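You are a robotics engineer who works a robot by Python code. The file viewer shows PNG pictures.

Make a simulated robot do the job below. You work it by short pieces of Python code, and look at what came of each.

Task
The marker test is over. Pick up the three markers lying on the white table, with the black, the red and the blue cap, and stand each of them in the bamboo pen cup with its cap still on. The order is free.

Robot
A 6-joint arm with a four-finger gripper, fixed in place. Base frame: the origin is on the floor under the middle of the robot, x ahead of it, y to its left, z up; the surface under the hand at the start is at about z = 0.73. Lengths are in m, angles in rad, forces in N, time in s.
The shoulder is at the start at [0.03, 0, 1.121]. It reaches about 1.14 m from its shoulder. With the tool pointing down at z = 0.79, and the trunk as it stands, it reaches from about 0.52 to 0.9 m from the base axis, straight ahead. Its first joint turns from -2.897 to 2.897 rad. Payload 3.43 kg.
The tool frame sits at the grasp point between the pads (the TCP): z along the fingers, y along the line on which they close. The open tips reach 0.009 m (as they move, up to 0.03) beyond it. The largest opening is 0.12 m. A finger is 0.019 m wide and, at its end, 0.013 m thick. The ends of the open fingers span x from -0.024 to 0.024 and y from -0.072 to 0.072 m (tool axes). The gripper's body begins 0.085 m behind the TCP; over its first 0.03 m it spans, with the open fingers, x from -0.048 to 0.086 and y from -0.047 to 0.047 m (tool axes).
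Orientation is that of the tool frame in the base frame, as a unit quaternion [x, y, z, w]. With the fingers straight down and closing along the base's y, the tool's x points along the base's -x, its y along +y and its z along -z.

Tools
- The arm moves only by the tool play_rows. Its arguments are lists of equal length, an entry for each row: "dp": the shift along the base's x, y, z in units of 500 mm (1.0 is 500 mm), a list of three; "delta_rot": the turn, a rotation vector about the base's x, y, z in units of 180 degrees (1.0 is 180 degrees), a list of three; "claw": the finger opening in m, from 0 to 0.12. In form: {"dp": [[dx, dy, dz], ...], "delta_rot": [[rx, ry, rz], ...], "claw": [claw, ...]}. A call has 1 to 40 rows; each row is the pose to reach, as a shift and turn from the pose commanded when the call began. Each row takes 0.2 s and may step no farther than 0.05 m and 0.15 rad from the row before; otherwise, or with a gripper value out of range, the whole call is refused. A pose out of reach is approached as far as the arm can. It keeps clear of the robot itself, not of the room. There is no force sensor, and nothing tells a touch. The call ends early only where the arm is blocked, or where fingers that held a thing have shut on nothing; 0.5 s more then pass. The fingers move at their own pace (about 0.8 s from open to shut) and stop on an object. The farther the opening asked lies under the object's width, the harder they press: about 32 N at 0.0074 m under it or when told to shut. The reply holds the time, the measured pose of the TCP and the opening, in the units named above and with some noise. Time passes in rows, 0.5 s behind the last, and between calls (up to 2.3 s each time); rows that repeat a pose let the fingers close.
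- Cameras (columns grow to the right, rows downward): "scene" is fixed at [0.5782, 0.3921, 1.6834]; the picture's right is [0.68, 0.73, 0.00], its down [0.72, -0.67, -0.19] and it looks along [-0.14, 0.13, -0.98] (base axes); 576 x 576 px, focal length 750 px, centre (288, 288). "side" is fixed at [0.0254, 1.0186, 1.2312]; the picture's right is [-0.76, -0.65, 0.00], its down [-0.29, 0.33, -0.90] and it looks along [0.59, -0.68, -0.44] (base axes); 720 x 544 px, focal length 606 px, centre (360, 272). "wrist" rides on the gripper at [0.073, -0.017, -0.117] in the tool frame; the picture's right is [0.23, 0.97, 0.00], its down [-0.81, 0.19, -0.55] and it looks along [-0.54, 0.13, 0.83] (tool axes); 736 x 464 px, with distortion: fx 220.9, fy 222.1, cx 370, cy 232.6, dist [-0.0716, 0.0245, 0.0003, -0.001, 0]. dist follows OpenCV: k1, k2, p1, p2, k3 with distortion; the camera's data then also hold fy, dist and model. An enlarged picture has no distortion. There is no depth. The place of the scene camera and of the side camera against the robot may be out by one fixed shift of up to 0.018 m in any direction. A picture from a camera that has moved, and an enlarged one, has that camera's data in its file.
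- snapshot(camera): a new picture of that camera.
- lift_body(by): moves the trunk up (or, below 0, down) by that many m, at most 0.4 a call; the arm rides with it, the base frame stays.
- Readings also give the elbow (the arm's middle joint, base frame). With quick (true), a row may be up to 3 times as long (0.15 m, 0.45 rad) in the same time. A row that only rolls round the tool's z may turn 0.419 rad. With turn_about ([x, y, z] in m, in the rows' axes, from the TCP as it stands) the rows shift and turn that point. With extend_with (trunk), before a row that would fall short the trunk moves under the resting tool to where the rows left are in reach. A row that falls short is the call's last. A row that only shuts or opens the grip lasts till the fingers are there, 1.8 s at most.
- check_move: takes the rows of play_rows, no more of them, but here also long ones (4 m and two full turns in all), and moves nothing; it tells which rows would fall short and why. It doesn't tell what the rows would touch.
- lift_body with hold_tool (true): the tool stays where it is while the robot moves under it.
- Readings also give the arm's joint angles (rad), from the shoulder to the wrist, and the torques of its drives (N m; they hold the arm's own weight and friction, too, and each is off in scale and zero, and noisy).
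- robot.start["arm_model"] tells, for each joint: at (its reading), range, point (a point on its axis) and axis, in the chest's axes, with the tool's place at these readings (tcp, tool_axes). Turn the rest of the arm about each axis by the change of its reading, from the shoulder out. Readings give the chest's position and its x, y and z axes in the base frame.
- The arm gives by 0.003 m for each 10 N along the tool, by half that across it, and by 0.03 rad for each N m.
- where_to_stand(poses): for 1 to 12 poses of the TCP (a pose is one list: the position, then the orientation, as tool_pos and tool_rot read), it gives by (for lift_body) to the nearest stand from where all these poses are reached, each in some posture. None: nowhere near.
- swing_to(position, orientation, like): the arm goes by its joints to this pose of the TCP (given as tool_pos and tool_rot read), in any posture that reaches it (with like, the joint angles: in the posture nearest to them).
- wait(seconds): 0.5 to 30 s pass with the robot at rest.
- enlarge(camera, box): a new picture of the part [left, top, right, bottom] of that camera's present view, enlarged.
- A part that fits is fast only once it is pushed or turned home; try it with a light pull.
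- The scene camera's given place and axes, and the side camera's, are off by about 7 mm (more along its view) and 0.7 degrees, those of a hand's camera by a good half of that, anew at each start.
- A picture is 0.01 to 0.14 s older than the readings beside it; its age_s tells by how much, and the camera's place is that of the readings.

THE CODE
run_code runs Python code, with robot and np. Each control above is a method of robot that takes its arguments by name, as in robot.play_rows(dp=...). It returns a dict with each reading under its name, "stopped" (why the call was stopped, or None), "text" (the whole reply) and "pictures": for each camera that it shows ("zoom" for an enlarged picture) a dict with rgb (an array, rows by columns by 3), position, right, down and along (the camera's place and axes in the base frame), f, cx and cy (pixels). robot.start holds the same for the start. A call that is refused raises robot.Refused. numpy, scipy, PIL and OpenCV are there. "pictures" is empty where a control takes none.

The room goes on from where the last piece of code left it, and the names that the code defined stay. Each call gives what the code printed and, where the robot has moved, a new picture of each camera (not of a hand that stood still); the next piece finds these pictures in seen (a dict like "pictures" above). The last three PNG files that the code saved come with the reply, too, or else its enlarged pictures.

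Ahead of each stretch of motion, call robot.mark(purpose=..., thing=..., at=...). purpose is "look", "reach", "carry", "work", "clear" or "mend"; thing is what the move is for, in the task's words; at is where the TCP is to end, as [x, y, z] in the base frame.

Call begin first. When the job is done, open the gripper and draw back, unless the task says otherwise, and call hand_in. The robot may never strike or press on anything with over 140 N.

Request:
begin()

```text
The code runs in /workdir/runs/start0.
clock: 0.0
tool_pos: [0.5909, 0.2897, 1.1264]
tool_rot: [0.0, 1.0, -0.001, -0.001]
opening: 0.1196
joint angles: [-0.476, 0.408, 0.0, 1.913, 0.0, 1.569, 0.475]
joint torques: [-3.6, -23.54, -2.11, -13.37, 0.27, 0.23, -0.1]
elbow: [0.1774, 0.0748, 1.5033]
trunk travel left (down, up): [-0.107, 0.433]
chest position: [0.0027, 0.0013, 1.1205]
chest axes: [[1.0, 0.0004, -0.0028], [-0.0004, 1.0, -0.0019], [0.0028, 0.0019, 1.0]]
at 0 s; pictures: scene, wrist, side
```

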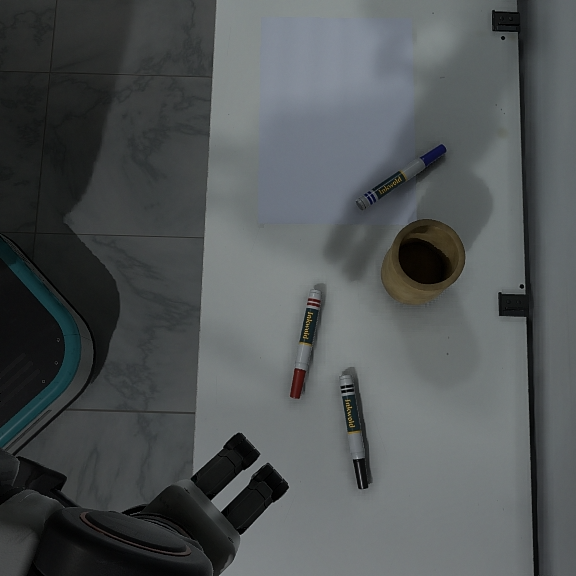

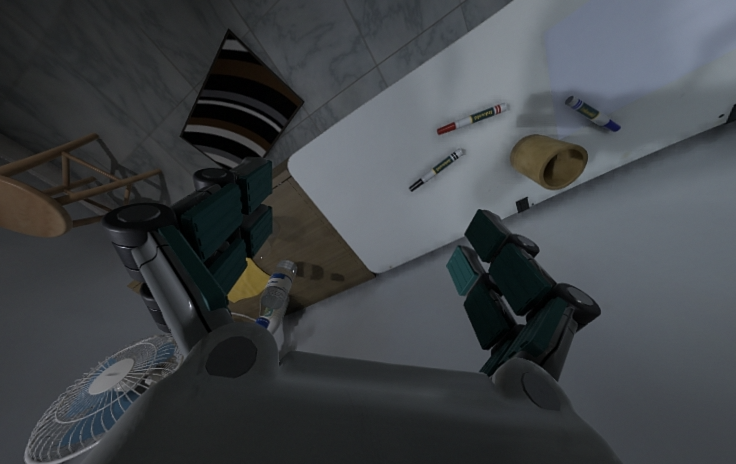

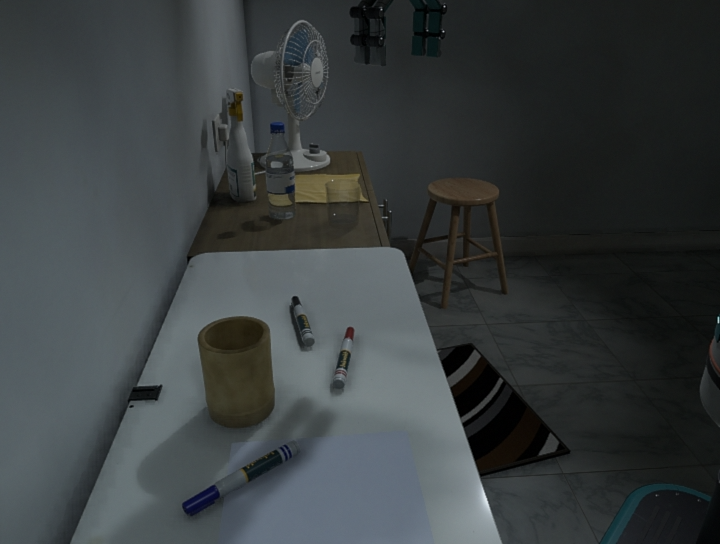

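```python
import json
s=robot.start
print(s.keys())
print(s['arm_model'])
for k,v in s['pictures'].items():
    print(k,{a:b for a,b in v.items() if a!='rgb'})
from PIL import Image
z1=robot.enlarge(camera='scene',box=[270,270,400,500])
z2=robot.enlarge(camera='scene',box=[335,130,485,320])
z3=robot.enlarge(camera='side',box=[160,280,400,530])
for z in (z1,z2,z3):
    print(z['text'], {a:b for a,b in z['pictures']['zoom'].items() if a!='rgb'}, z['pictures']['zoom']['rgb'].shape)
```

```text
dict_keys(['stopped', 'text', 'clock', 'tool_pos', 'tool_rot', 'opening', 'joint angles', 'joint torques', 'elbow', 'trunk travel left (down, up)', 'chest position', 'chest axes', 'pictures', 'arm_model'])
{'at': [-0.47595, 0.40893, 0.0, 1.9134, -0.00017, 1.5687, 0.4756], 'range': [[-2.86234, 2.86234], [-0.90757, 1.46608], [0.0, 0.0], [0.48869, 2.9147], [-2.86234, 2.86234], [-2.00713, 2.00713], [-3.00197, 3.00197]], 'point': [[0.0273, -0.0018, -0.1742], [0.0269, -0.0021, 0.0008], [0.0706, 0.0204, 0.1155], [0.1728, 0.073, 0.3831], [0.4947, 0.2389, 0.2553], [0.5836, 0.2847, 0.2556], [0.5839, 0.2849, 0.1906]], 'axis': [[0.0028, 0.0019, -1.0], [0.0, 0.0, 0.0], [0.0, 0.0, 0.0], [0.0, 0.0, 0.0], [0.8889, 0.4581, 0.0033], [-0.4581, 0.8889, 0.0003], [0.0047, 0.0027, -1.0]], 'slides': [False, False, False, False, False, False, False], 'tcp': [0.5847, 0.2854, 0.0126], 'tool_axes': [[-1.0, -0.0003, -0.0047], [-0.0004, 1.0, 0.0027], [0.0047, 0.0027, -1.0]]}
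scene {'position': array([0.5782, 0.3921, 1.6834]), 'right': array([0.683 , 0.7304, 0.    ]), 'down': array([ 0.7172, -0.6706, -0.1896]), 'along': array([-0.1385,  0.1295, -0.9819]), 'f': 750.4, 'cx': 288.0, 'cy': 288.0, 'age_s': 0.127}
wrist {'position': array([0.5183, 0.2737, 1.2451]), 'right': array([-0.2317,  0.9728, -0.0018]), 'down': array([0.8113, 0.1943, 0.5514]), 'along': array([ 0.5367,  0.1263, -0.8342]), 'f': 220.9, 'cx': 370.0, 'cy': 232.6, 'fy': 222.1, 'dist': array([-0.0716,  0.0245,  0.0003, -0.001 ,  0.    ]), 'model': 'radial', 'age_s': 0.106}
side {'position': array([0.0254, 1.0186, 1.2312]), 'right': array([-0.7577, -0.6526,  0.    ]), 'down': array([-0.2857,  0.3318, -0.899 ]), 'along': array([ 0.5867, -0.6812, -0.4379]), 'f': 605.7, 'cx': 360.0, 'cy': 272.0, 'age_s': 0.106}
2.50 times; it has an f, cx and cy of its own {'position': array([0.5782, 0.3921, 1.6834]), 'right': array([0.683 , 0.7304, 0.    ]), 'down': array([ 0.7172, -0.6706, -0.1896]), 'along': array([-0.1385,  0.1295, -0.9819]), 'f': 1879.2, 'cx': 170.3, 'cy': 45.1, 'age_s': 0.127} (576, 576, 3)
3.03 times; it has an f, cx and cy of its own {'position': array([0.5782, 0.3921, 1.6834]), 'right': array([0.683 , 0.7304, 0.    ]), 'down': array([ 0.7172, -0.6706, -0.1896]), 'along': array([-0.1385,  0.1295, -0.9819]), 'f': 2274.8, 'cx': -81.9, 'cy': 479.0, 'age_s': 0.127} (576, 576, 3)
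2.18 times; it has an f, cx and cy of its own {'position': array([0.0254, 1.0186, 1.2312]), 'right': array([-0.7577, -0.6526,  0.    ]), 'down': array([-0.2857,  0.3318, -0.899 ]), 'along': array([ 0.5867, -0.6812, -0.4379]), 'f': 1318.1, 'cx': 534.1, 'cy': -17.4, 'age_s': 0.106} (544, 720, 3)
at 0 s; pictures: 002_zoom.png, 003_zoom.png, 004_zoom.png
```

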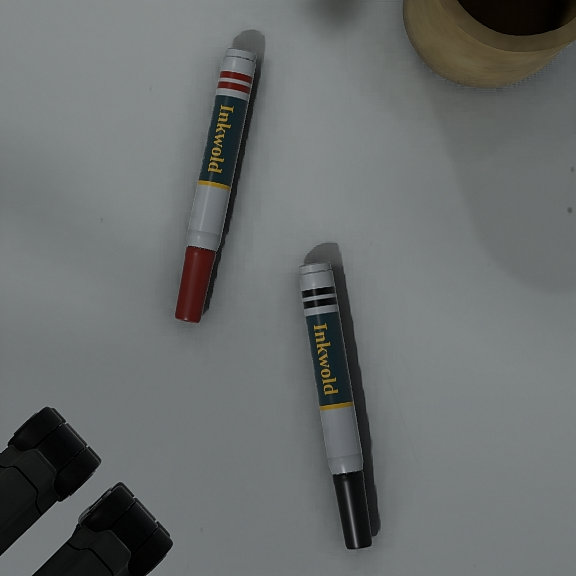

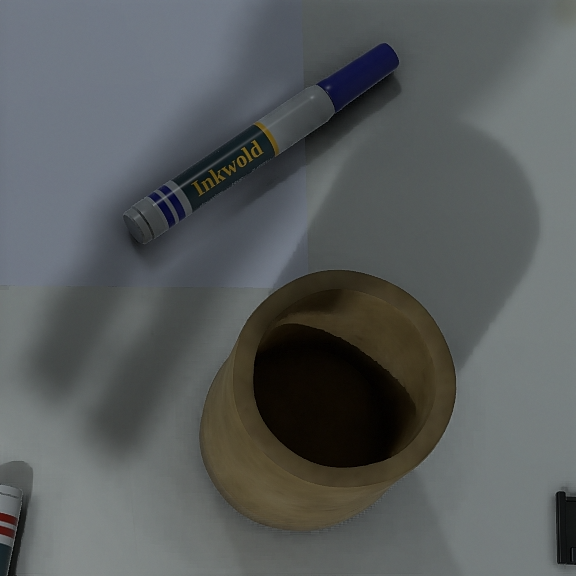

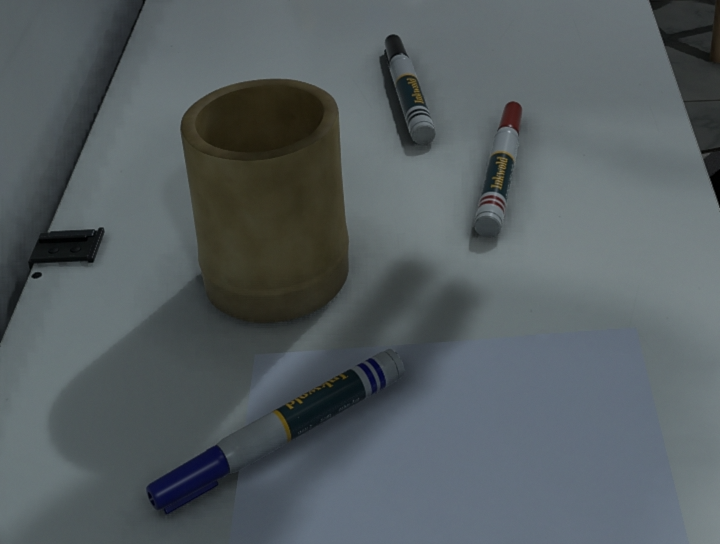

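```python
import cv2
from scipy.spatial.transform import Rotation as Rot
np.set_printoptions(precision=4,suppress=True)
def ray(p,u,v):
    if 'dist' in p and p.get('dist') is not None:
        K=np.array([[p['f'],0,p['cx']],[0,p.get('fy',p['f']),p['cy']],[0,0,1]])
        x,y=cv2.undistortPoints(np.array([[[u,v]]],float),K,np.array(p['dist'],float))[0,0]
    else:
        x=(u-p['cx'])/p['f'];y=(v-p['cy'])/p['f']
    d=np.array(p['along'])+x*np.array(p['right'])+y*np.array(p['down'])
    return np.array(p['position']),d/np.linalg.norm(d)
def onz(p,u,v,z):
    o,d=ray(p,u,v);return o+d*(z-o[2])/d[2]
def tri(*rs):
    A=np.zeros((3,3));b=np.zeros(3)
    for o,d in rs:
        M=np.eye(3)-np.outer(d,d);A+=M;b+=M@o
    x=np.linalg.solve(A,b)
    return x,[round(float(np.linalg.norm(np.cross(x-o,d))),4) for o,d in rs]
def proj(p,X):
    X=np.atleast_2d(X)-np.array(p['position'])
    c=np.stack([X@p['right'],X@p['down'],X@p['along']],1)
    x=c[:,0]/c[:,2];y=c[:,1]/c[:,2]
    if 'dist' in p and p.get('dist') is not None:
        k1,k2,p1,p2,k3=p['dist'];r2=x*x+y*y;k=1+k1*r2+k2*r2**2+k3*r2**3
        x,y=x*k+2*p1*x*y+p2*(r2+2*x*x),y*k+p1*(r2+2*y*y)+2*p2*x*y
    return np.stack([p['f']*x+p['cx'],p.get('fy',p['f'])*y+p['cy']],1)
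P1,P2,P3=[z['pictures']['zoom'] for z in (z1,z2,z3)]
W0=s['pictures']['wrist'];SC=s['pictures']['scene'];SD=s['pictures']['side']
pts={'red_cap':[(P1,188,318),(P3,513,106),(W0,438,131)],
'red_tail':[(P1,240,54),(P3,487,226),(W0,509,106)],
'blk_cap':[(P1,358,546),(P3,393,40),(W0,410,190)],
'blk_tail':[(P1,316,267),(P3,424,134),(W0,464,151)],
'blu_cap':[(P2,393,53),(P3,154,497),(W0,619,128)],
'blu_tail':[(P2,135,227),(P3,397,361),(W0,568,100)],
'cup_top':[(P2,344,378),(P3,260,119),(W0,566,168)]}
for k,v in pts.items():
    rs=[ray(*a) for a in v]
    print(k,tri(*rs[:2]),tri(*rs),tri(rs[0],rs[2]))
    print('    ',[onz(*a,0.739) for a in v])
zw=robot.enlarge(camera='wrist',box=[390,70,640,220])
```

```text
red_cap (array([0.5527, 0.4284, 0.7498]), [0.0004, 0.0004]) (array([0.5542, 0.4283, 0.7495]), [0.0018, 0.0007, 0.0025]) (array([0.5543, 0.4272, 0.7565]), [0.0019, 0.0019])
     [array([0.5521, 0.4286, 0.739 ]), array([0.5648, 0.4155, 0.739 ]), array([0.5575, 0.432 , 0.739 ])]
red_tail (array([0.4745, 0.5392, 0.7467]), [0.0013, 0.0013]) (array([0.4744, 0.5429, 0.7518]), [0.0054, 0.0026, 0.0062]) (array([0.4782, 0.5327, 0.782 ]), [0.0007, 0.0007])
     [array([0.4727, 0.5395, 0.739 ]), array([0.4826, 0.5323, 0.739 ]), array([0.4752, 0.5567, 0.739 ])]
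blk_cap (array([0.6882, 0.414 , 0.7483]), [0.0007, 0.0007]) (array([0.6913, 0.4134, 0.7487]), [0.0036, 0.0018, 0.0051]) (array([0.6878, 0.411 , 0.7666]), [0.0031, 0.0031])
     [array([0.6888, 0.4138, 0.739 ]), array([0.7016, 0.4028, 0.739 ]), array([0.7001, 0.4168, 0.739 ])]
blk_tail (array([0.5775, 0.4919, 0.747 ]), [0.0001, 0.0001]) (array([0.5776, 0.4948, 0.7508]), [0.0034, 0.003, 0.0053]) (array([0.5774, 0.4889, 0.7749]), [0.0, 0.0])
     [array([0.5774, 0.4927, 0.739 ]), array([0.5867, 0.4833, 0.739 ]), array([0.5819, 0.5053, 0.739 ])]
blu_cap (array([0.4499, 0.7955, 0.748 ]), [0.0006, 0.0006]) (array([0.4512, 0.7968, 0.7512]), [0.0033, 0.0027, 0.0053]) (array([0.4541, 0.7869, 0.7663]), [0.0021, 0.0021])
     [array([0.4483, 0.7988, 0.739 ]), array([0.4583, 0.7918, 0.739 ]), array([0.4527, 0.8158, 0.739 ])]
blu_tail (array([0.4299, 0.6587, 0.7482]), [0.0006, 0.0006]) (array([0.4322, 0.6594, 0.7488]), [0.003, 0.0019, 0.0048]) (array([0.4344, 0.6554, 0.7578]), [0.0034, 0.0034])
     [array([0.428 , 0.6608, 0.739 ]), array([0.438 , 0.6522, 0.739 ]), array([0.4348, 0.6697, 0.739 ])]
cup_top (array([0.5424, 0.6475, 0.8464]), [0.0011, 0.0011]) (array([0.5432, 0.6494, 0.8505]), [0.0041, 0.0032, 0.0061]) (array([0.544 , 0.6397, 0.8683]), [0.0014, 0.0014])
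     [array([0.537 , 0.6793, 0.739 ]), array([0.688 , 0.5447, 0.739 ]), array([0.5547, 0.7648, 0.739 ])]
at 0 s; pictures: 005_zoom.png
```

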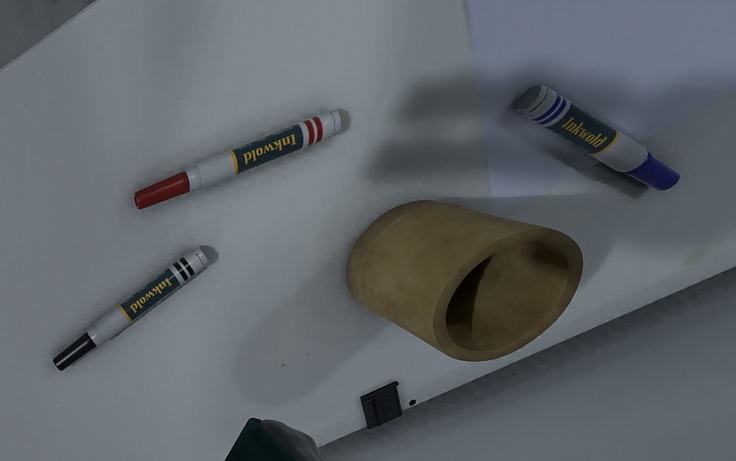

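```python
def show(p,name,g=0.6):
    a=(np.clip(p['rgb']/255.,0,1)**g*255).astype(np.uint8);Image.fromarray(a).save(name)
PW=zw['pictures']['zoom']
G1=robot.enlarge(camera='side',box=[340,0,460,90])['pictures']['zoom']
G2=robot.enlarge(camera='scene',box=[180,420,300,540])['pictures']['zoom']
G3=robot.enlarge(camera='wrist',box=[150,120,600,380])['pictures']['zoom']
show(G1,'g1.png',.5);show(G2,'g2.png',.5);show(G3,'g3.png',.5)
def toolpts(pos,q,L): return np.array(pos)+Rot.from_quat(q).apply(L)
L=np.array([[x,y,0.009] for y in(-0.072,-0.06,0.06,0.072) for x in (-0.024,-0.005,0.005,0.024)])
X=toolpts(s['tool_pos'],s['tool_rot'],L)
for l,a,b,c in zip(L,proj(G1,X),proj(G2,X),proj(G3,X)): print(l,a.round(),b.round(),c.round())
```

```text
[-0.024 -0.072  0.009] [414. 350.] [-180. 1076.] [185. 196.]
[-0.005 -0.072  0.009] [473. 356.] [-264.  975.] [183. 158.]
[ 0.005 -0.072  0.009] [505. 359.] [-309.  922.] [182. 136.]
[ 0.024 -0.072  0.009] [567. 365.] [-392.  823.] [180.  88.]
[-0.024 -0.06   0.009] [386. 355.] [-118. 1016.] [213. 201.]
[-0.005 -0.06   0.009] [446. 360.] [-203.  916.] [213. 164.]
[ 0.005 -0.06   0.009] [478. 364.] [-247.  863.] [213. 142.]
[ 0.024 -0.06   0.009] [540. 370.] [-330.  764.] [213.  96.]
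[-0.024  0.06   0.009] [ 77. 403.] [479. 437.] [464. 248.]
[-0.005  0.06   0.009] [139. 410.] [394. 342.] [480. 218.]
[0.005 0.06  0.009] [172. 414.] [350. 293.] [490. 200.]
[0.024 0.06  0.009] [236. 421.] [266. 199.] [510. 163.]
[-0.024  0.072  0.009] [ 43. 408.] [537. 381.] [486. 253.]
[-0.005  0.072  0.009] [104. 416.] [452. 287.] [504. 223.]
[0.005 0.072 0.009] [138. 419.] [407. 238.] [514. 205.]
[0.024 0.072 0.009] [202. 427.] [324. 145.] [536. 169.]
at 0 s; pictures: g1.png, g2.png, g3.png
```

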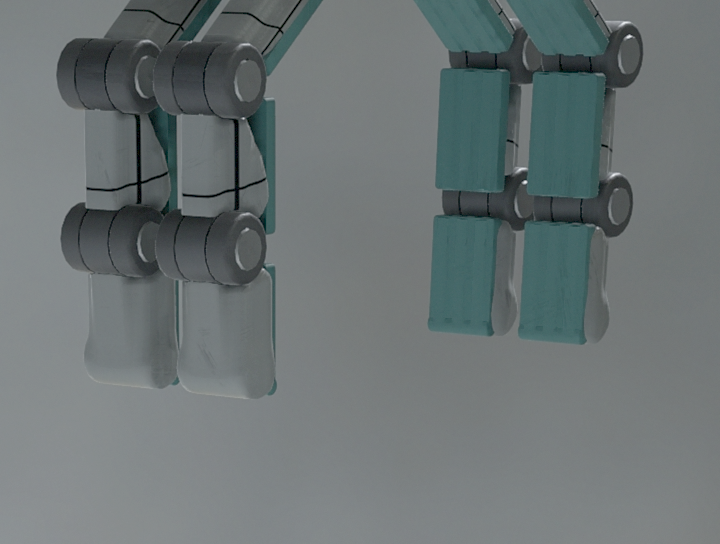

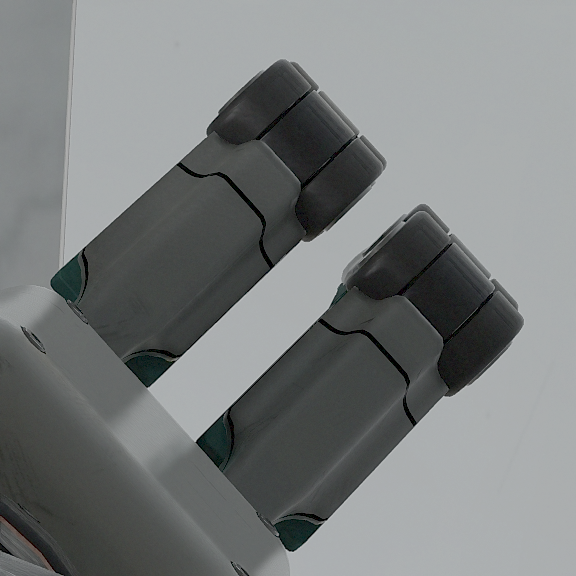

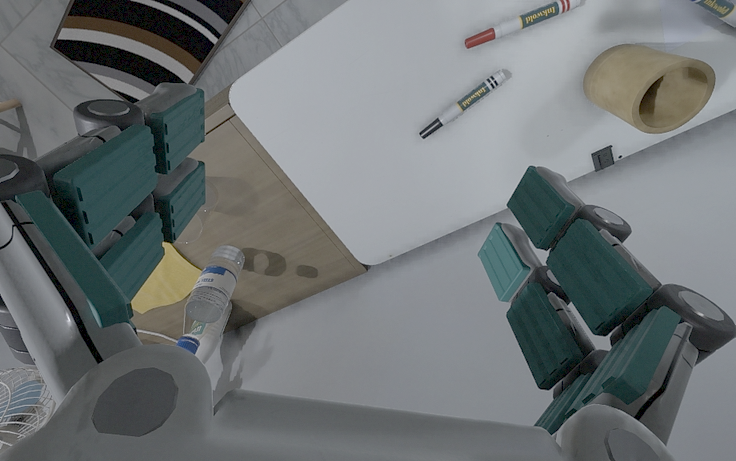

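```python
C1=robot.enlarge(camera='scene',box=[375,213,471,309])['pictures']['zoom']
C2=robot.enlarge(camera='scene',box=[352,128,452,228])['pictures']['zoom']
C3=robot.enlarge(camera='side',box=[178,428,306,524])['pictures']['zoom']
show(C1,'g1.png',.35);show(C2,'g2.png',.5);show(C3,'g3.png',.5)
```

```text
at 0 s; pictures: g1.png, g2.png, g3.png
```

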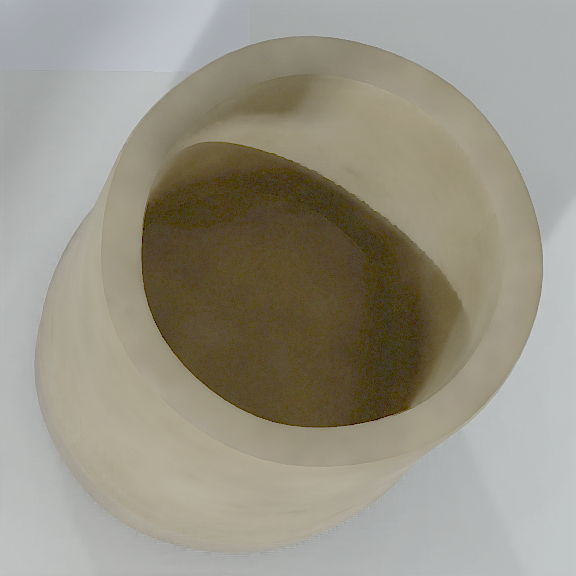

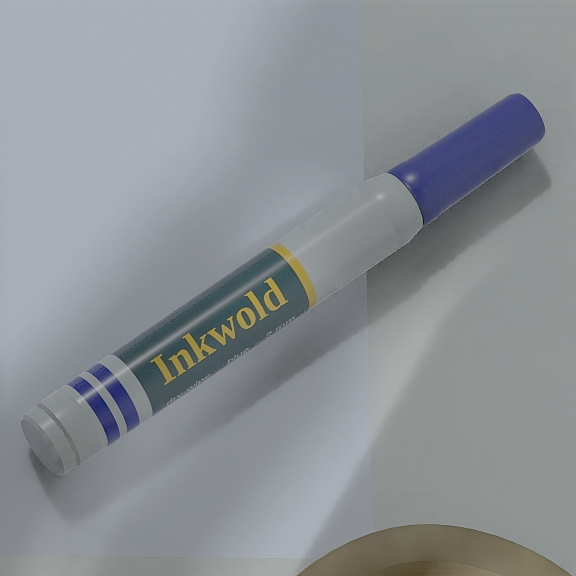

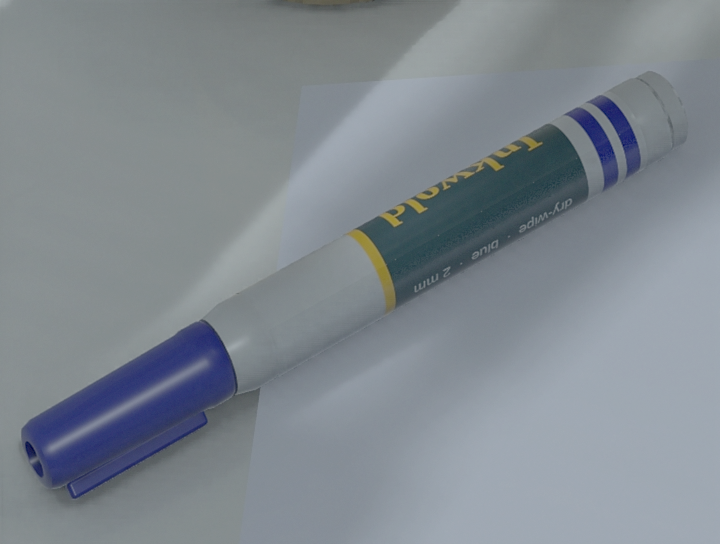

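```python
C4=robot.enlarge(camera='scene',box=[247,283,367,403])['pictures']['zoom']
C5=robot.enlarge(camera='scene',box=[294,372,414,492])['pictures']['zoom']
C6=robot.enlarge(camera='side',box=[250,290,390,396])['pictures']['zoom']
show(C4,'g1.png',.5);show(C5,'g2.png',.5);show(C6,'g3.png',.5)
```

```text
at 0 s; pictures: g1.png, g2.png, g3.png
```

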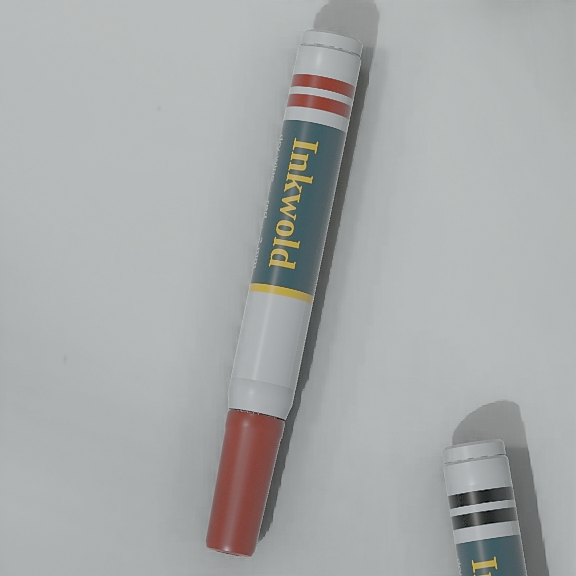

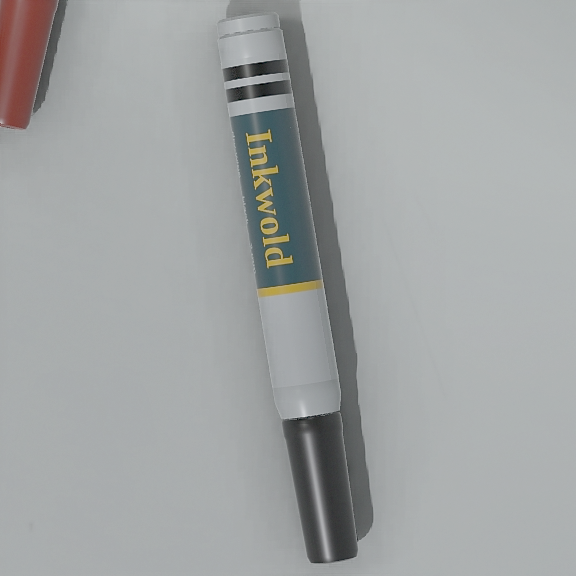

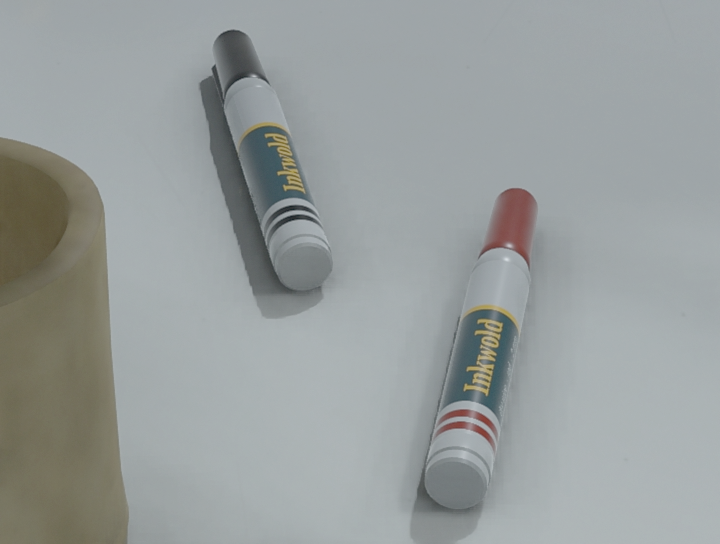

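```python
from scipy.optimize import least_squares
for p in (P1,P2,SC,G2,C1,C2,C4,C5): p['cam']='scene'
for p in (P3,SD,G1,C3,C6): p['cam']='side'
for p in (W0,PW,G3): p['cam']='wrist'
class BA:
    def __init__(b): b.v={};b.res=[]
    def var(b,n,x): b.v[n]=np.atleast_1d(np.array(x,float))
    def solve(b):
        ks=list(b.v);sz=np.cumsum([0]+[len(b.v[k]) for k in ks])
        un=lambda x:{k:x[sz[i]:sz[i+1]] for i,k in enumerate(ks)}
        f=lambda x:np.concatenate([np.ravel(r(un(x))) for n,r in b.res])
        o=least_squares(f,np.concatenate([b.v[k] for k in ks]),x_scale=0.01,loss='soft_l1',f_scale=2)
        b.v=un(o.x);b.sd=un(np.sqrt(np.diag(np.linalg.pinv(o.jac.T@o.jac))));return o.cost
def cor(p,v=None):
    v=v or B.v;c=p['cam'];e=v[c];M=np.stack([p['right'],p['down'],p['along']],1)
    q=dict(p);q['position']=p['position']+M@e[:3]+(v['shift'] if c!='wrist' else 0)
    M2=M@Rot.from_rotvec(e[3:]).as_matrix();q['right'],q['down'],q['along']=M2.T;return q
B=BA();B.var('shift',[0,0,0]);B.res.append(('pr',lambda v:v['shift']/0.008))
for c,k in(('scene',1),('side',1),('wrist',.6)):
    B.var(c,np.zeros(6));B.res.append(('pr'+c,lambda v,c=c,k=k:v[c]/(k*np.array([.004,.004,.007,.007,.007,.007]))))
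def obs(name,p,uv,fn,sig):
    B.res.append((name,lambda v:(proj(cor(p,v),fn(v))[0]-np.array(uv))/sig))
# fingertips (inner pad corners)
B.var('tip',[0.06,0.008]);B.res.append(('tip',lambda v:(v['tip']-[0.0598,0.008])/[0.0005,0.001]))
def tipf(x,sy): return lambda v:toolpts(s['tool_pos'],s['tool_rot'],[x,sy*v['tip'][0],v['tip'][1]])
xs=(-0.024,-0.005,0.005,0.024)
for x,uv in zip(xs,[(428,331),(491,336),(519,339),(585,345)]): obs('tipside',G1,uv,tipf(x,-1),4)
for x,uv in zip(xs,[(205,200),(205,163),(205,139),(204,90)]): obs('tipw',G3,uv,tipf(x,-1),2.5)
for x,uv in zip(xs,[(477,254),(497,222),(506,205),(529,166)]): obs('tipw',G3,uv,tipf(x,1),2.5)
# markers: tail x,y, heading ; table z ; lengths
B.var('zt',0.735);B.var('len',[0.070,0.100,0.138])
B.var('red',[0.4745,0.539,np.arctan2(-.111,.078)]);B.var('blk',[0.5775,0.492,np.arctan2(-.078,.111)]);B.var('blu',[0.43,0.659,np.arctan2(.137,.02)])
def mk(n,i): return lambda v:np.array([v[n][0],v[n][1],v['zt'][0]+0.0086])+(0 if i<0 else v['len'][i])*np.array([np.cos(v[n][2]),np.sin(v[n][2]),0])
O=[('red',-1,C4,(332,40)),('red',0,C4,(281,296)),('red',1,C4,(257,414)),('red',2,C4,(229,553)),
('blk',-1,C5,(248,19)),('blk',0,C5,(290,289)),('blk',1,C5,(311,415)),('blk',2,C5,(334,559)),
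('blu',-1,C2,(42,446)),('blu',0,C2,(296,275)),('blu',1,C2,(404,199)),('blu',2,C2,(531,115)),
('blu',-1,C3,(665,106)),('blu',0,C3,(371,271)),('blu',1,C3,(219,357)),('blu',2,C3,(35,458)),
('red',-1,C6,(456,484)),('red',2,C6,(517,206)),('blk',-1,C6,(304,266)),('blk',2,C6,(231,46)),
('red',-1,PW,(338,120)),('red',2,PW,(137,200)),('red',1,PW,(188,182)),('blk',-1,PW,(204,256)),('blk',2,PW,(56,365)),('blk',1,PW,(91,340)),('blu',-1,PW,(529,99)),('blu',2,PW,(671,180))]
for n,i,p,uv in O: obs(n+str(i)+p['cam'],p,uv,mk(n,i),2 if p is PW else 4)
# cup: centre x,y, height, outer r, inner r, floor height
B.var('cup',[0.543,0.648,0.107,0.042,0.034,0.012])
def circ(name,p,uvs,ri,hi,sig=0.0006):
    def f(v):
        q=cor(p,v);c=v['cup'];return np.array([np.linalg.norm(onz(q,*uv,v['zt'][0]+c[hi])[:2]-c[:2])-c[ri] for uv in uvs])/sig
    B.res.append((name,f))
circ('rimo',C1,[(310,36),(543,262),(102,245),(330,466),(470,100),(165,97),(480,405)],3,2)
circ('rimi',C1,[(142,248),(328,427),(200,378),(315,74),(410,408),(503,260)],4,2)
circ('floor',C1,[(260,206),(320,220),(362,270),(362,340)],4,5,0.004)
circ('rimo',P3,[(181,128),(339,108),(265,79),(250,160)],3,2,0.001)
circ('rimi',P3,[(195,127),(325,110),(263,85),(255,153)],4,2,0.001)
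circ('rimo',PW,[(583,262),(475,361),(433,316),(540,226)],3,2,0.001)
circ('rimi',PW,[(570,267),(478,348),(445,314),(540,239)],4,2,0.001)
print(B.solve())
for k in B.v: print(k,B.v[k],B.sd[k])
for n,r in B.res: print(n,np.round(r(B.v),1),end='; ')
```

```text
17.44904946908158
shift [ 0.0084  0.0011 -0.0041] [0.0042 0.0044 0.0042]
scene [-0.0002  0.0006 -0.0042 -0.0025  0.002   0.0008] [0.0034 0.0036 0.0055 0.004  0.0041 0.0036]
side [-0.0017  0.002   0.0034  0.002   0.0001 -0.0033] [0.0035 0.0038 0.0059 0.0035 0.004  0.0033]
wrist [-0.0017 -0.0007  0.0103 -0.0016 -0.0021 -0.0046] [0.0006 0.0008 0.0015 0.0033 0.0032 0.003 ]
tip [0.0602 0.0076] [0.0005 0.001 ]
zt [0.7327] [0.0035]
len [0.0701 0.1022 0.1385] [0.0008 0.001  0.0012]
red [ 0.485   0.5402 -0.9558] [0.0017 0.0023 0.0074]
blk [ 0.5886  0.4925 -0.6123] [0.0017 0.0021 0.0079]
blu [0.4418 0.6594 1.4315] [0.002  0.0031 0.0065]
cup [0.5537 0.648  0.1086 0.0424 0.0349 0.0029] [0.0017 0.0029 0.0011 0.0004 0.0003 0.0078]
pr [ 1.   0.1 -0.5]; prscene [-0.1  0.2 -0.6 -0.4  0.3  0.1]; prside [-0.4  0.5  0.5  0.3  0.  -0.5]; prwrist [-0.7 -0.3  2.5 -0.4 -0.5 -1.1]; tip [ 0.9 -0.4]; tipside [-0.1 -0.1]; tipside [-0.6  0.1]; tipside [0.5 0.1]; tipside [-0.1  0.1]; tipw [0.2 1.2]; tipw [0. 0.]; tipw [-0.   0.2]; tipw [ 0.2 -0.7]; tipw [-0.3  0.4]; tipw [-0.8  0.3]; tipw [-0.  -0.4]; tipw [ 0.1 -0.9]; red-1scene [ 0.3 -0.8]; red0scene [ 0.  -0.5]; red1scene [-0.  -0.1]; red2scene [ 0.  -0.3]; blk-1scene [ 0.2 -0.3]; blk0scene [0.3 0.1]; blk1scene [-0.   0.2]; blk2scene [-0.1  0.6]; blu-1scene [0.7 0.2]; blu0scene [-0.9  0.4]; blu1scene [0.1 0.3]; blu2scene [-0.2 -0.4]; blu-1side [ 0.1 -0. ]; blu0side [-1.   0.5]; blu1side [-0.4 -0.1]; blu2side [0.4 0. ]; red-1side [ 0.4 -0.1]; red2side [ 0.1 -0.5]; blk-1side [ 0.1 -0.1]; blk2side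 [ 0.2 -0.7]; red-1wrist [-1.1  0.5]; red2wrist [0.1 0.6]; red1wrist [-0.6 -0.5]; blk-1wrist [-0.2 -0.5]; blk2wrist [0.7 0.4]; blk1wrist [ 1.  -0.6]; blu-1wrist [-0.1 -1. ]; blu2wrist [-0.3 -0. ]; rimo [ 0.2  0.2 -0.2 -0.1 -0.6 -0.4 -0.4]; rimi [-0.6 -0.3 -0.  -0.1 -0.2 -0.2]; floor [ 0.1  0.7  0.2 -1.5]; rimo [ 0.3  0.3 -0.1 -0.3]; rimi [ 0.4 -0.   0.6  0.6]; rimo [0.1 1.  0.7 0.3]; rimi [ 0.6 -0.8  0.8  0.4];
at 0 s; pictures: none, as the robot has not moved
```

```python
from scipy.spatial.transform import Slerp
UP=np.array([0,0,1.])
def hd(a): return np.array([np.cos(a),np.sin(a),0])
def frame(x,z):
    z=np.array(z,float)/np.linalg.norm(z);x=np.array(x,float);x=x-z*(x@z);x/=np.linalg.norm(x)
    return Rot.from_matrix(np.stack([x,np.cross(z,x),z],1))
def grasp_pose(n,along=0.107,h=0.032,tilt=0):
    v=B.v;d=hd(v[n][2]);z=-UP*np.cos(tilt)+d*np.sin(tilt)
    return np.array([v[n][0],v[n][1],v['zt'][0]+h])+along*d,frame(-d,z)
def place_rot(az,pitch): return frame(-UP,hd(az)*np.cos(pitch)-UP*np.sin(pitch))
cmd={'p':np.array(s['tool_pos']),'R':Rot.from_quat([0,1,0,0]),'c':0.12}
def rows(path):
    return dict(dp=[((p-cmd['p'])/0.5).tolist() for p,R,c in path],delta_rot=[((R*cmd['R'].inv()).as_rotvec()/np.pi).tolist() for p,R,c in path],claw=[float(c) for p,R,c in path])
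def steps(path):
    pp=[(cmd['p'],cmd['R'],0)]+path
    return max(np.linalg.norm(a[0]-b[0]) for a,b in zip(pp,pp[1:])),max((a[1]*b[1].inv()).magnitude() for a,b in zip(pp,pp[1:]))
def play(path,**k):
    global last
    last=robot.play_rows(**rows(path),**k)
    cmd['p'],cmd['R'],cmd['c']=path[-1]
    print(last['text']);print('err',np.array(last['tool_pos'])-cmd['p'],(Rot.from_quat(last['tool_rot'])*cmd['R'].inv()).as_rotvec(),last['stopped'])
    return last
def ss(t,a=0,b=1): t=np.clip((t-a)/(b-a),0,1);return t*t*(3-2*t)
def bez(P,t):
    P=[np.array(p,float) for p in P]
    while len(P)>1: P=[a*(1-t)+b*t for a,b in zip(P,P[1:])]
    return P[0]
def slerp(A,Bq,t): return Rot.from_rotvec((Bq*A.inv()).as_rotvec()*t)*A
pl=lambda p,R:list(map(float,p))+list(map(float,R.as_quat()))
for n,t in(('blk',0),('red',0),('blu',0),('blu',0.08)):
    p,R=grasp_pose(n,tilt=t);print(n,p,robot.where_to_stand(poses=[pl(p,R),pl(p+UP*.05,R)])['text'])
    print('  ',robot.check_move(**rows([(p,R,0.05)]))['text'])
cup=np.array([*B.v['cup'][:2],B.v['zt'][0]+B.v['cup'][2]])
for az in(-30,-10,10,70):
    R=place_rot(np.radians(az),np.radians(12));g=grasp_pose('blk')
    print(az,robot.check_move(**rows([(*g,.05),(cup+UP*.13,R,.01),(cup+UP*.03,R,.01)]))['text'])
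nn=np.array([.683,.7304,0])
print('table far edge',[onz(cor(SC),u,v,0.733)@nn for u,v in((519,50),(526,250),(533,560))])
```

```text
blk [0.6762 0.431  0.7647] by: 0.0
   every row is in reach
red [0.5467 0.4528 0.7647] by: 0.0
   every row is in reach
blu [0.4566 0.7653 0.7647] by: None
   would fall short: row 1 (row 1: joint 2 at its end (1 is at the shoulder); short by 0.011 m and 0.017 rad; the last pose is in reach with the trunk moved by -0.05 m; with extend_with the robot looks for a place from which the rows are in reach)
blu [0.4566 0.7653 0.7647] by: None
   every row is in reach
-30 would fall short: row 3 (row 3: joint 2 at its end (1 is at the shoulder); short by 0.02 m and 0.0 rad; the last pose is in reach with the trunk moved by -0.1 m; with extend_with the robot looks for a place from which the rows are in reach)
-10 every row is in reach
10 every row is in reach
70 every row is in reach
table far edge [np.float64(1.007063198128037), np.float64(0.9995976289744041), np.float64(0.9847797434542871)]
at 0 s; pictures: scene, wrist, side
```

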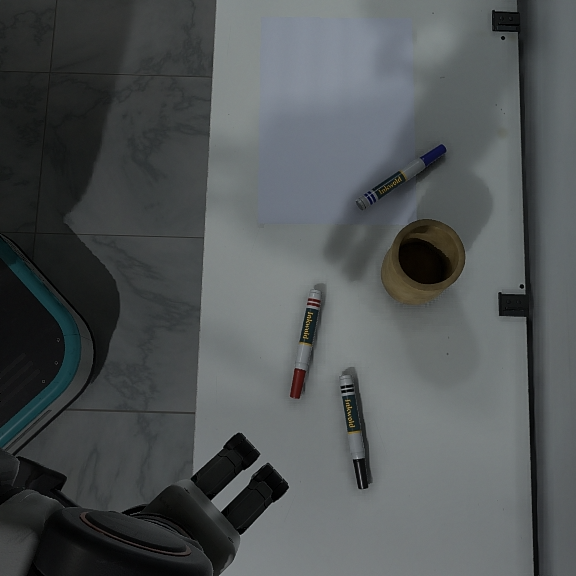

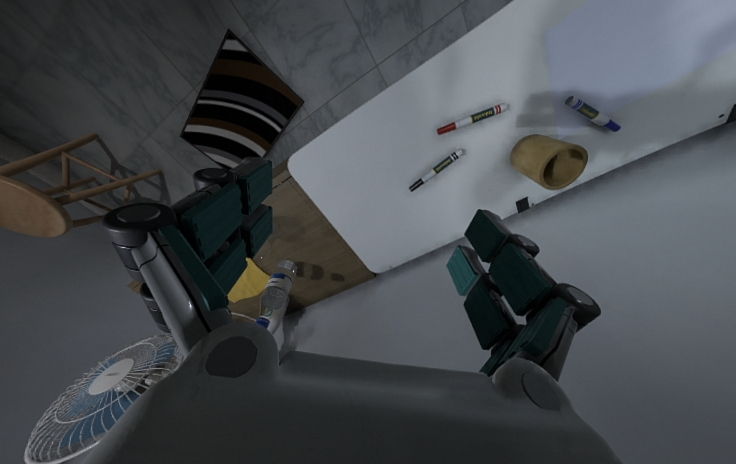

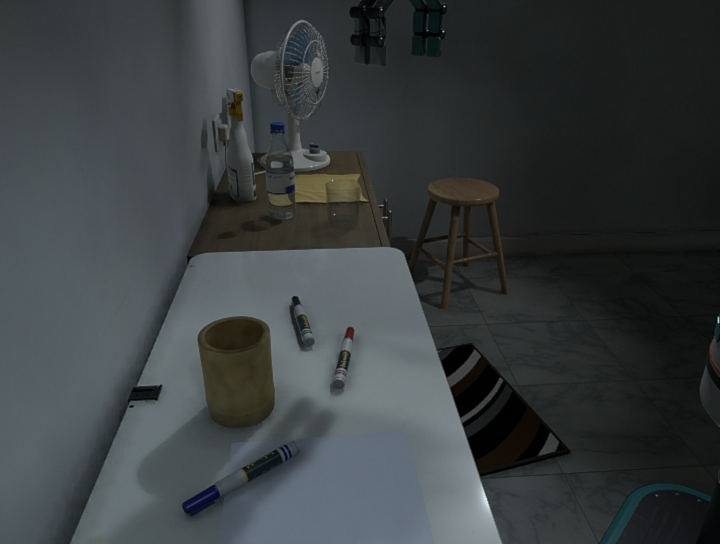

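```python
g,Rg=grasp_pose('blk')
pre=g+UP*0.035
robot.mark(purpose='reach',thing='marker with the black cap',at=g.tolist())
N=14;p0,R0=cmd['p'],cmd['R']
path=[(bez([p0,pre+UP*0.13,pre],ss(i/N)),slerp(R0,Rg,ss(i/N,0,.85)),0.12+(0.04-0.12)*ss(i/N,.1,.8)) for i in range(1,N+1)]
print(steps(path))
r1=play(path)
def zoomat(cam,X,half):
    ref={'scene':SC,'side':SD}.get(cam) or robot.snapshot(camera='wrist')['pictures']['wrist']
    ref['cam']=cam;u,v=proj(cor(ref),X)[0];H,Wd=ref['rgb'].shape[:2];hw=half*Wd/H
    u=np.clip(u,hw,Wd-hw);v=np.clip(v,half,H-half)
    p=robot.enlarge(camera=cam,box=[int(u-hw),int(v-half),int(u+hw),int(v+half)])['pictures']['zoom'];p['cam']=cam;return p
def overlay(p,name,pts=(),g=.55):
    a=(np.clip(p['rgb']/255.,0,1)**g*255).astype(np.uint8).copy()
    if len(pts):
        for u,v in proj(cor(p),np.array(pts)):
            if abs(u)<3000 and abs(v)<3000: cv2.circle(a,(int(round(u)),int(round(v))),1,(255,0,255),-1)
    Image.fromarray(a).save(name)
```

```text
(np.float64(0.041823562648243204), 0.07655765310838446)
clock: 4.0
tool_pos: [0.6759, 0.4297, 0.8012]
tool_rot: [0.302, 0.953, -0.002, 0.001]
opening: 0.0396
joint angles: [-0.588, 1.134, 0.0, 2.269, -0.003, 1.569, 1.201]
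joint torques: [-3.51, -35.67, -2.3, -10.68, 0.25, 0.06, 0.01]
elbow: [0.3448, 0.2081, 1.2967]
joints allow a turn about the tool's z of: [1.745, -4.189]
trunk travel left (down, up): [-0.107, 0.433]
chest position: [0.0034, 0.0039, 1.1194]
chest axes: [[1.0, 0.0, -0.0036], [0.0, 1.0, -0.0028], [0.0036, 0.0028, 1.0]]
err [-0.0003 -0.0013  0.0015] [-0.0044 -0.0007 -0.0015] None
at 4 s; pictures: scene, wrist, side
```

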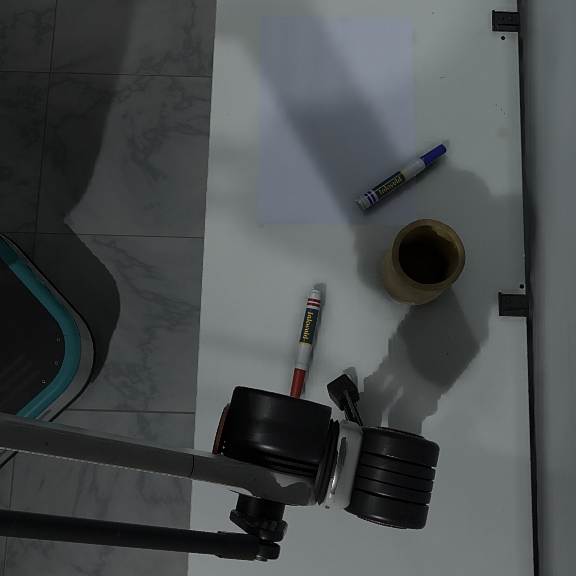

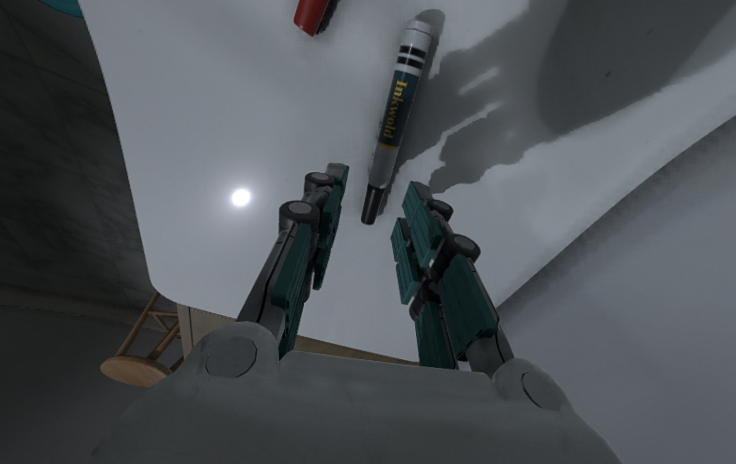

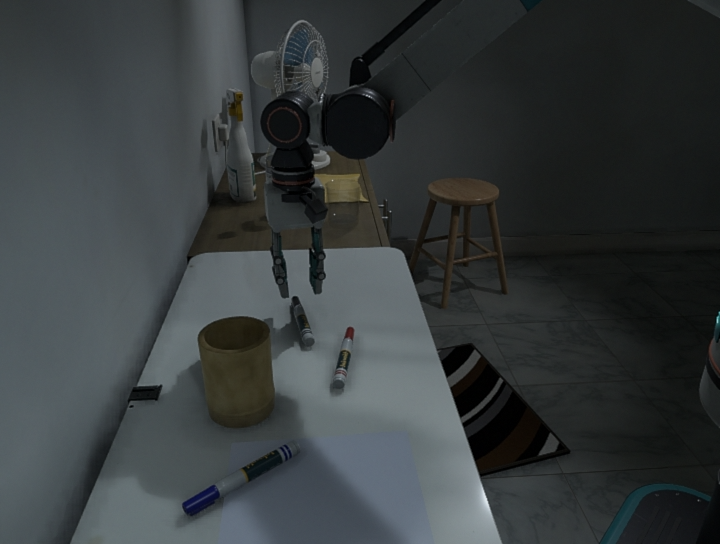

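```python
def meanpose(n=6):
    rs=[robot.snapshot(camera='wrist') for i in range(n)]
    if 'tool_pos' not in rs[0]: return np.array(last['tool_pos']),Rot.from_quat(last['tool_rot'])
    print('pos sd',np.std([r['tool_pos'] for r in rs],0))
    return np.mean([r['tool_pos'] for r in rs],0),Rot.from_quat([r['tool_rot'] for r in rs]).mean()
tp1,tR1=meanpose();print(tp1,tR1.as_quat())
print([robot.snapshot(camera='wrist')['pictures']['wrist']['position'] for i in range(3)])
A1=robot.enlarge(camera='wrist',box=[180,0,580,252])['pictures']['zoom'];A1['cam']='wrist'
A2=zoomat('side',tp1-UP*.03,50)
A3=robot.enlarge(camera='wrist',box=[290,135,460,242])['pictures']['zoom'];A3['cam']='wrist'
tips=[tp1+tR1.apply([x,y,0.028]) for x in xs for y in(-.02,.02)]
mp=[mk(n,i)(B.v) for n in('red','blk','blu') for i in(-1,0,1,2)]
overlay(A1,'g1.png',tips+mp);overlay(A2,'g2.png',tips+mp);overlay(A3,'g3.png',tips+mp)
print(proj(cor(A2),tips).round(),proj(cor(A3),tips).round(),proj(cor(A1),mp[:8]).round())
```

```text
[0.6759 0.4297 0.8012] [ 0.3021  0.9533 -0.002   0.001 ]
[array([0.6053, 0.4582, 0.9202]), array([0.6053, 0.4582, 0.9202]), array([0.6053, 0.4582, 0.9202])]
[[415. 227.]
 [284. 242.]
 [426. 255.]
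 [293. 270.]
 [431. 270.]
 [297. 286.]
 [443. 300.]
 [306. 316.]] [[217. 408.]
 [435. 452.]
 [236. 314.]
 [467. 364.]
 [247. 259.]
 [485. 313.]
 [269. 144.]
 [524. 206.]] [[ 580. -984.]
 [ 336. -277.]
 [ 275.  -99.]
 [ 223.   51.]
 [ 440.   42.]
 [ 379.  269.]
 [ 359.  340.]
 [ 342.  406.]]
at 4 s; pictures: g1.png, g2.png, g3.png
```

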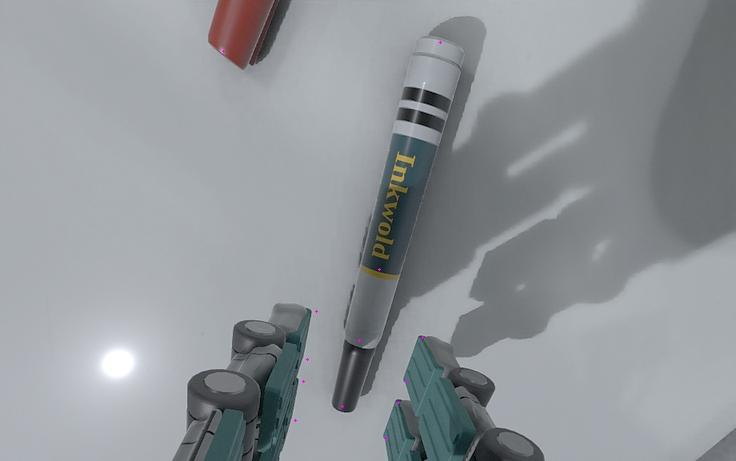

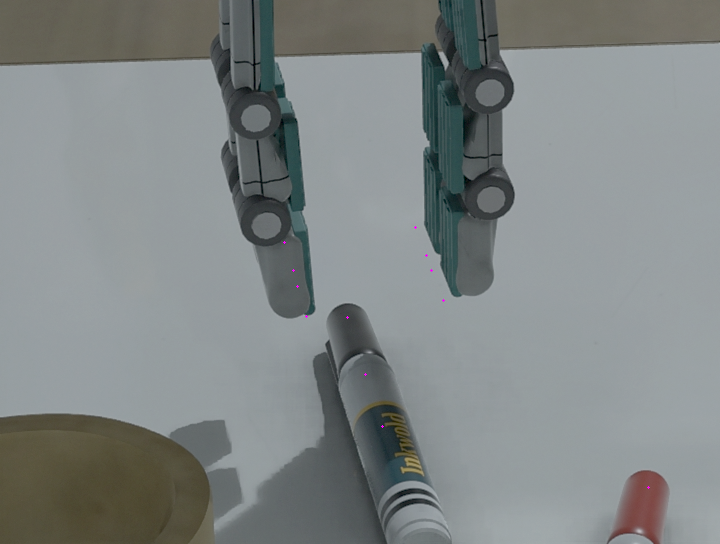

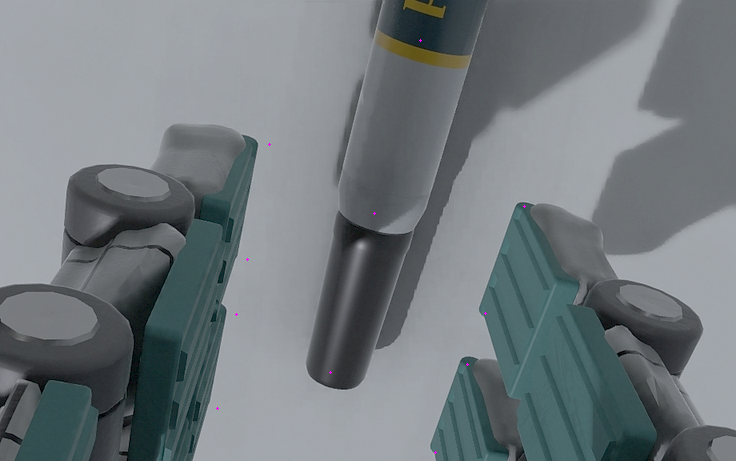

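```python
B.var('tip1',[0.021,0.028,0.021,0.028])
B.var('dp1',np.zeros(3));B.res.append(('dp1',lambda v:v['dp1']/0.001))
def tipf1(x,sy,w=0): return lambda v:tp1+w*v['dp1']+tR1.apply([x,sy*v['tip1'][1+sy],v['tip1'][2+sy]])
obs('t1',A2,(456,297),tipf1(.024,-1,1),3);obs('t1',A2,(314,313),tipf1(.024,1,1),3);obs('t1',A2,(426,226),tipf1(-.024,-1,1),3);obs('t1',A2,(437,253),tipf1(-.005,-1,1),3)
obs('t1',A3,(258,138),tipf1(.024,-1),3);obs('t1',A3,(518,201),tipf1(.024,1),3);obs('t1',A3,(479,310),tipf1(.005,1),3);obs('t1',A3,(461,356),tipf1(-.005,1),3);obs('t1',A3,(430,448),tipf1(-.024,1),3)
obs('m1',A1,(441,43),mk('blk',-1),2.5);obs('m1',A1,(227,54),mk('red',2),2.5);obs('m1',A3,(334,368),mk('blk',2),4);obs('m1',A3,(377,208),mk('blk',1),5)
print(B.solve())
for k in B.v: print(k,B.v[k],B.sd[k])
for n,r in B.res[-14:]: print(n,np.round(r(B.v),1),end='; ')
print('\nmarker in tool',[tR1.inv().apply(mk('blk',i)(B.v)-tp1) for i in(-1,1,2)])
print(grasp_pose('blk')[0],cmd['p'])
```

```text
19.110110449059192
shift [ 0.0074  0.0025 -0.0037] [0.0039 0.0039 0.0042]
scene [-0.0001  0.0013 -0.0062 -0.0029  0.0021  0.0012] [0.0034 0.0035 0.0048 0.0038 0.0038 0.0034]
side [-0.0016  0.0028  0.0006  0.0015 -0.0004 -0.0034] [0.0034 0.0037 0.0044 0.0034 0.0036 0.0021]
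wrist [-0.0017 -0.0006  0.0101 -0.0014 -0.0023 -0.0045] [0.0005 0.0007 0.0012 0.0022 0.0017 0.0027]
tip [0.0603 0.0076] [0.0004 0.001 ]
zt [0.7305] [0.0016]
len [0.0705 0.1026 0.1393] [0.0007 0.0007 0.0007]
red [ 0.4847  0.5413 -0.9552] [0.0011 0.0011 0.0068]
blk [ 0.5887  0.4935 -0.6122] [0.0007 0.0008 0.0061]
blu [0.4413 0.6611 1.4312] [0.0013 0.0013 0.0064]
cup [0.5537 0.6497 0.1092 0.0426 0.0351 0.0029] [0.0011 0.0011 0.0006 0.0002 0.0002 0.0078]
tip1 [0.022  0.0295 0.0192 0.0293] [0.0005 0.0016 0.0005 0.0014]
dp1 [-0.0003 -0.0004  0.    ] [0.0009 0.0009 0.0009]
dp1 [-0.3 -0.4  0. ]; t1 [-0.7  0.2]; t1 [ 0.1 -0. ]; t1 [ 0.1 -0.2]; t1 [-0.   0.1]; t1 [-0.3 -0. ]; t1 [-0.1  0.1]; t1 [ 0.1 -0.6]; t1 [0.1 1. ]; t1 [-0.1 -0.5]; m1 [0.1 0.1]; m1 [ 0.  -0.2]; m1 [0.1 0.1]; m1 [0.1 0.3]; 
marker in tool [array([0.1082, 0.0021, 0.0618]), array([0.0056, 0.0022, 0.0621]), array([-0.031 ,  0.0023,  0.0622])]
[0.6762 0.432  0.7625] [0.6762 0.431  0.7997]
at 4 s; pictures: none, as the robot has not moved
```

```python
p0=cmd['p'].copy();tgt=p0+cmd['R'].apply([0.0005,0.0027,0])-UP*0.038
robot.mark(purpose='reach',thing='marker with the black cap',at=tgt.tolist())
N=4
path=[(p0+(tgt-p0)*np.array([ss(i/N,0,.7),ss(i/N,0,.7),ss(i/N)]),cmd['R'],0.04) for i in range(1,N+1)]+[(tgt,cmd['R'],0.012)]
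r2=play(path)
tp2,tR2=np.array(r2['tool_pos']),Rot.from_quat(r2['tool_rot'])
A4=robot.enlarge(camera='wrist',box=[290,105,490,231])['pictures']['zoom'];A4['cam']='wrist'
A5=zoomat('side',tp2-UP*.02,46)
mp=[mk(n,i)(B.v) for n in('red','blk','blu') for i in(-1,0,1,2)]
overlay(A4,'g1.png',mp);overlay(A5,'g2.png',mp)
```

```text
clock: 6.2
tool_pos: [0.677, 0.4314, 0.7645]
tool_rot: [0.302, 0.953, 0.0, 0.001]
opening: 0.0172
joint angles: [-0.59, 1.203, 0.0, 2.309, -0.003, 1.564, 1.203]
joint torques: [-2.65, -36.16, -1.55, -10.17, 0.23, 0.19, 0.01]
elbow: [0.3511, 0.2159, 1.2716]
joints allow a turn about the tool's z of: [1.745, -4.189]
trunk travel left (down, up): [-0.107, 0.433]
chest position: [0.0035, 0.004, 1.1194]
chest axes: [[1.0, 0.0, -0.0037], [0.0, 1.0, -0.0028], [0.0037, 0.0028, 1.0]]
err [-0.0003 -0.0021  0.0028] [-0.0006 -0.0019 -0.0015] None
at 6 s; pictures: scene, wrist, side, g1.png, g2.png
```

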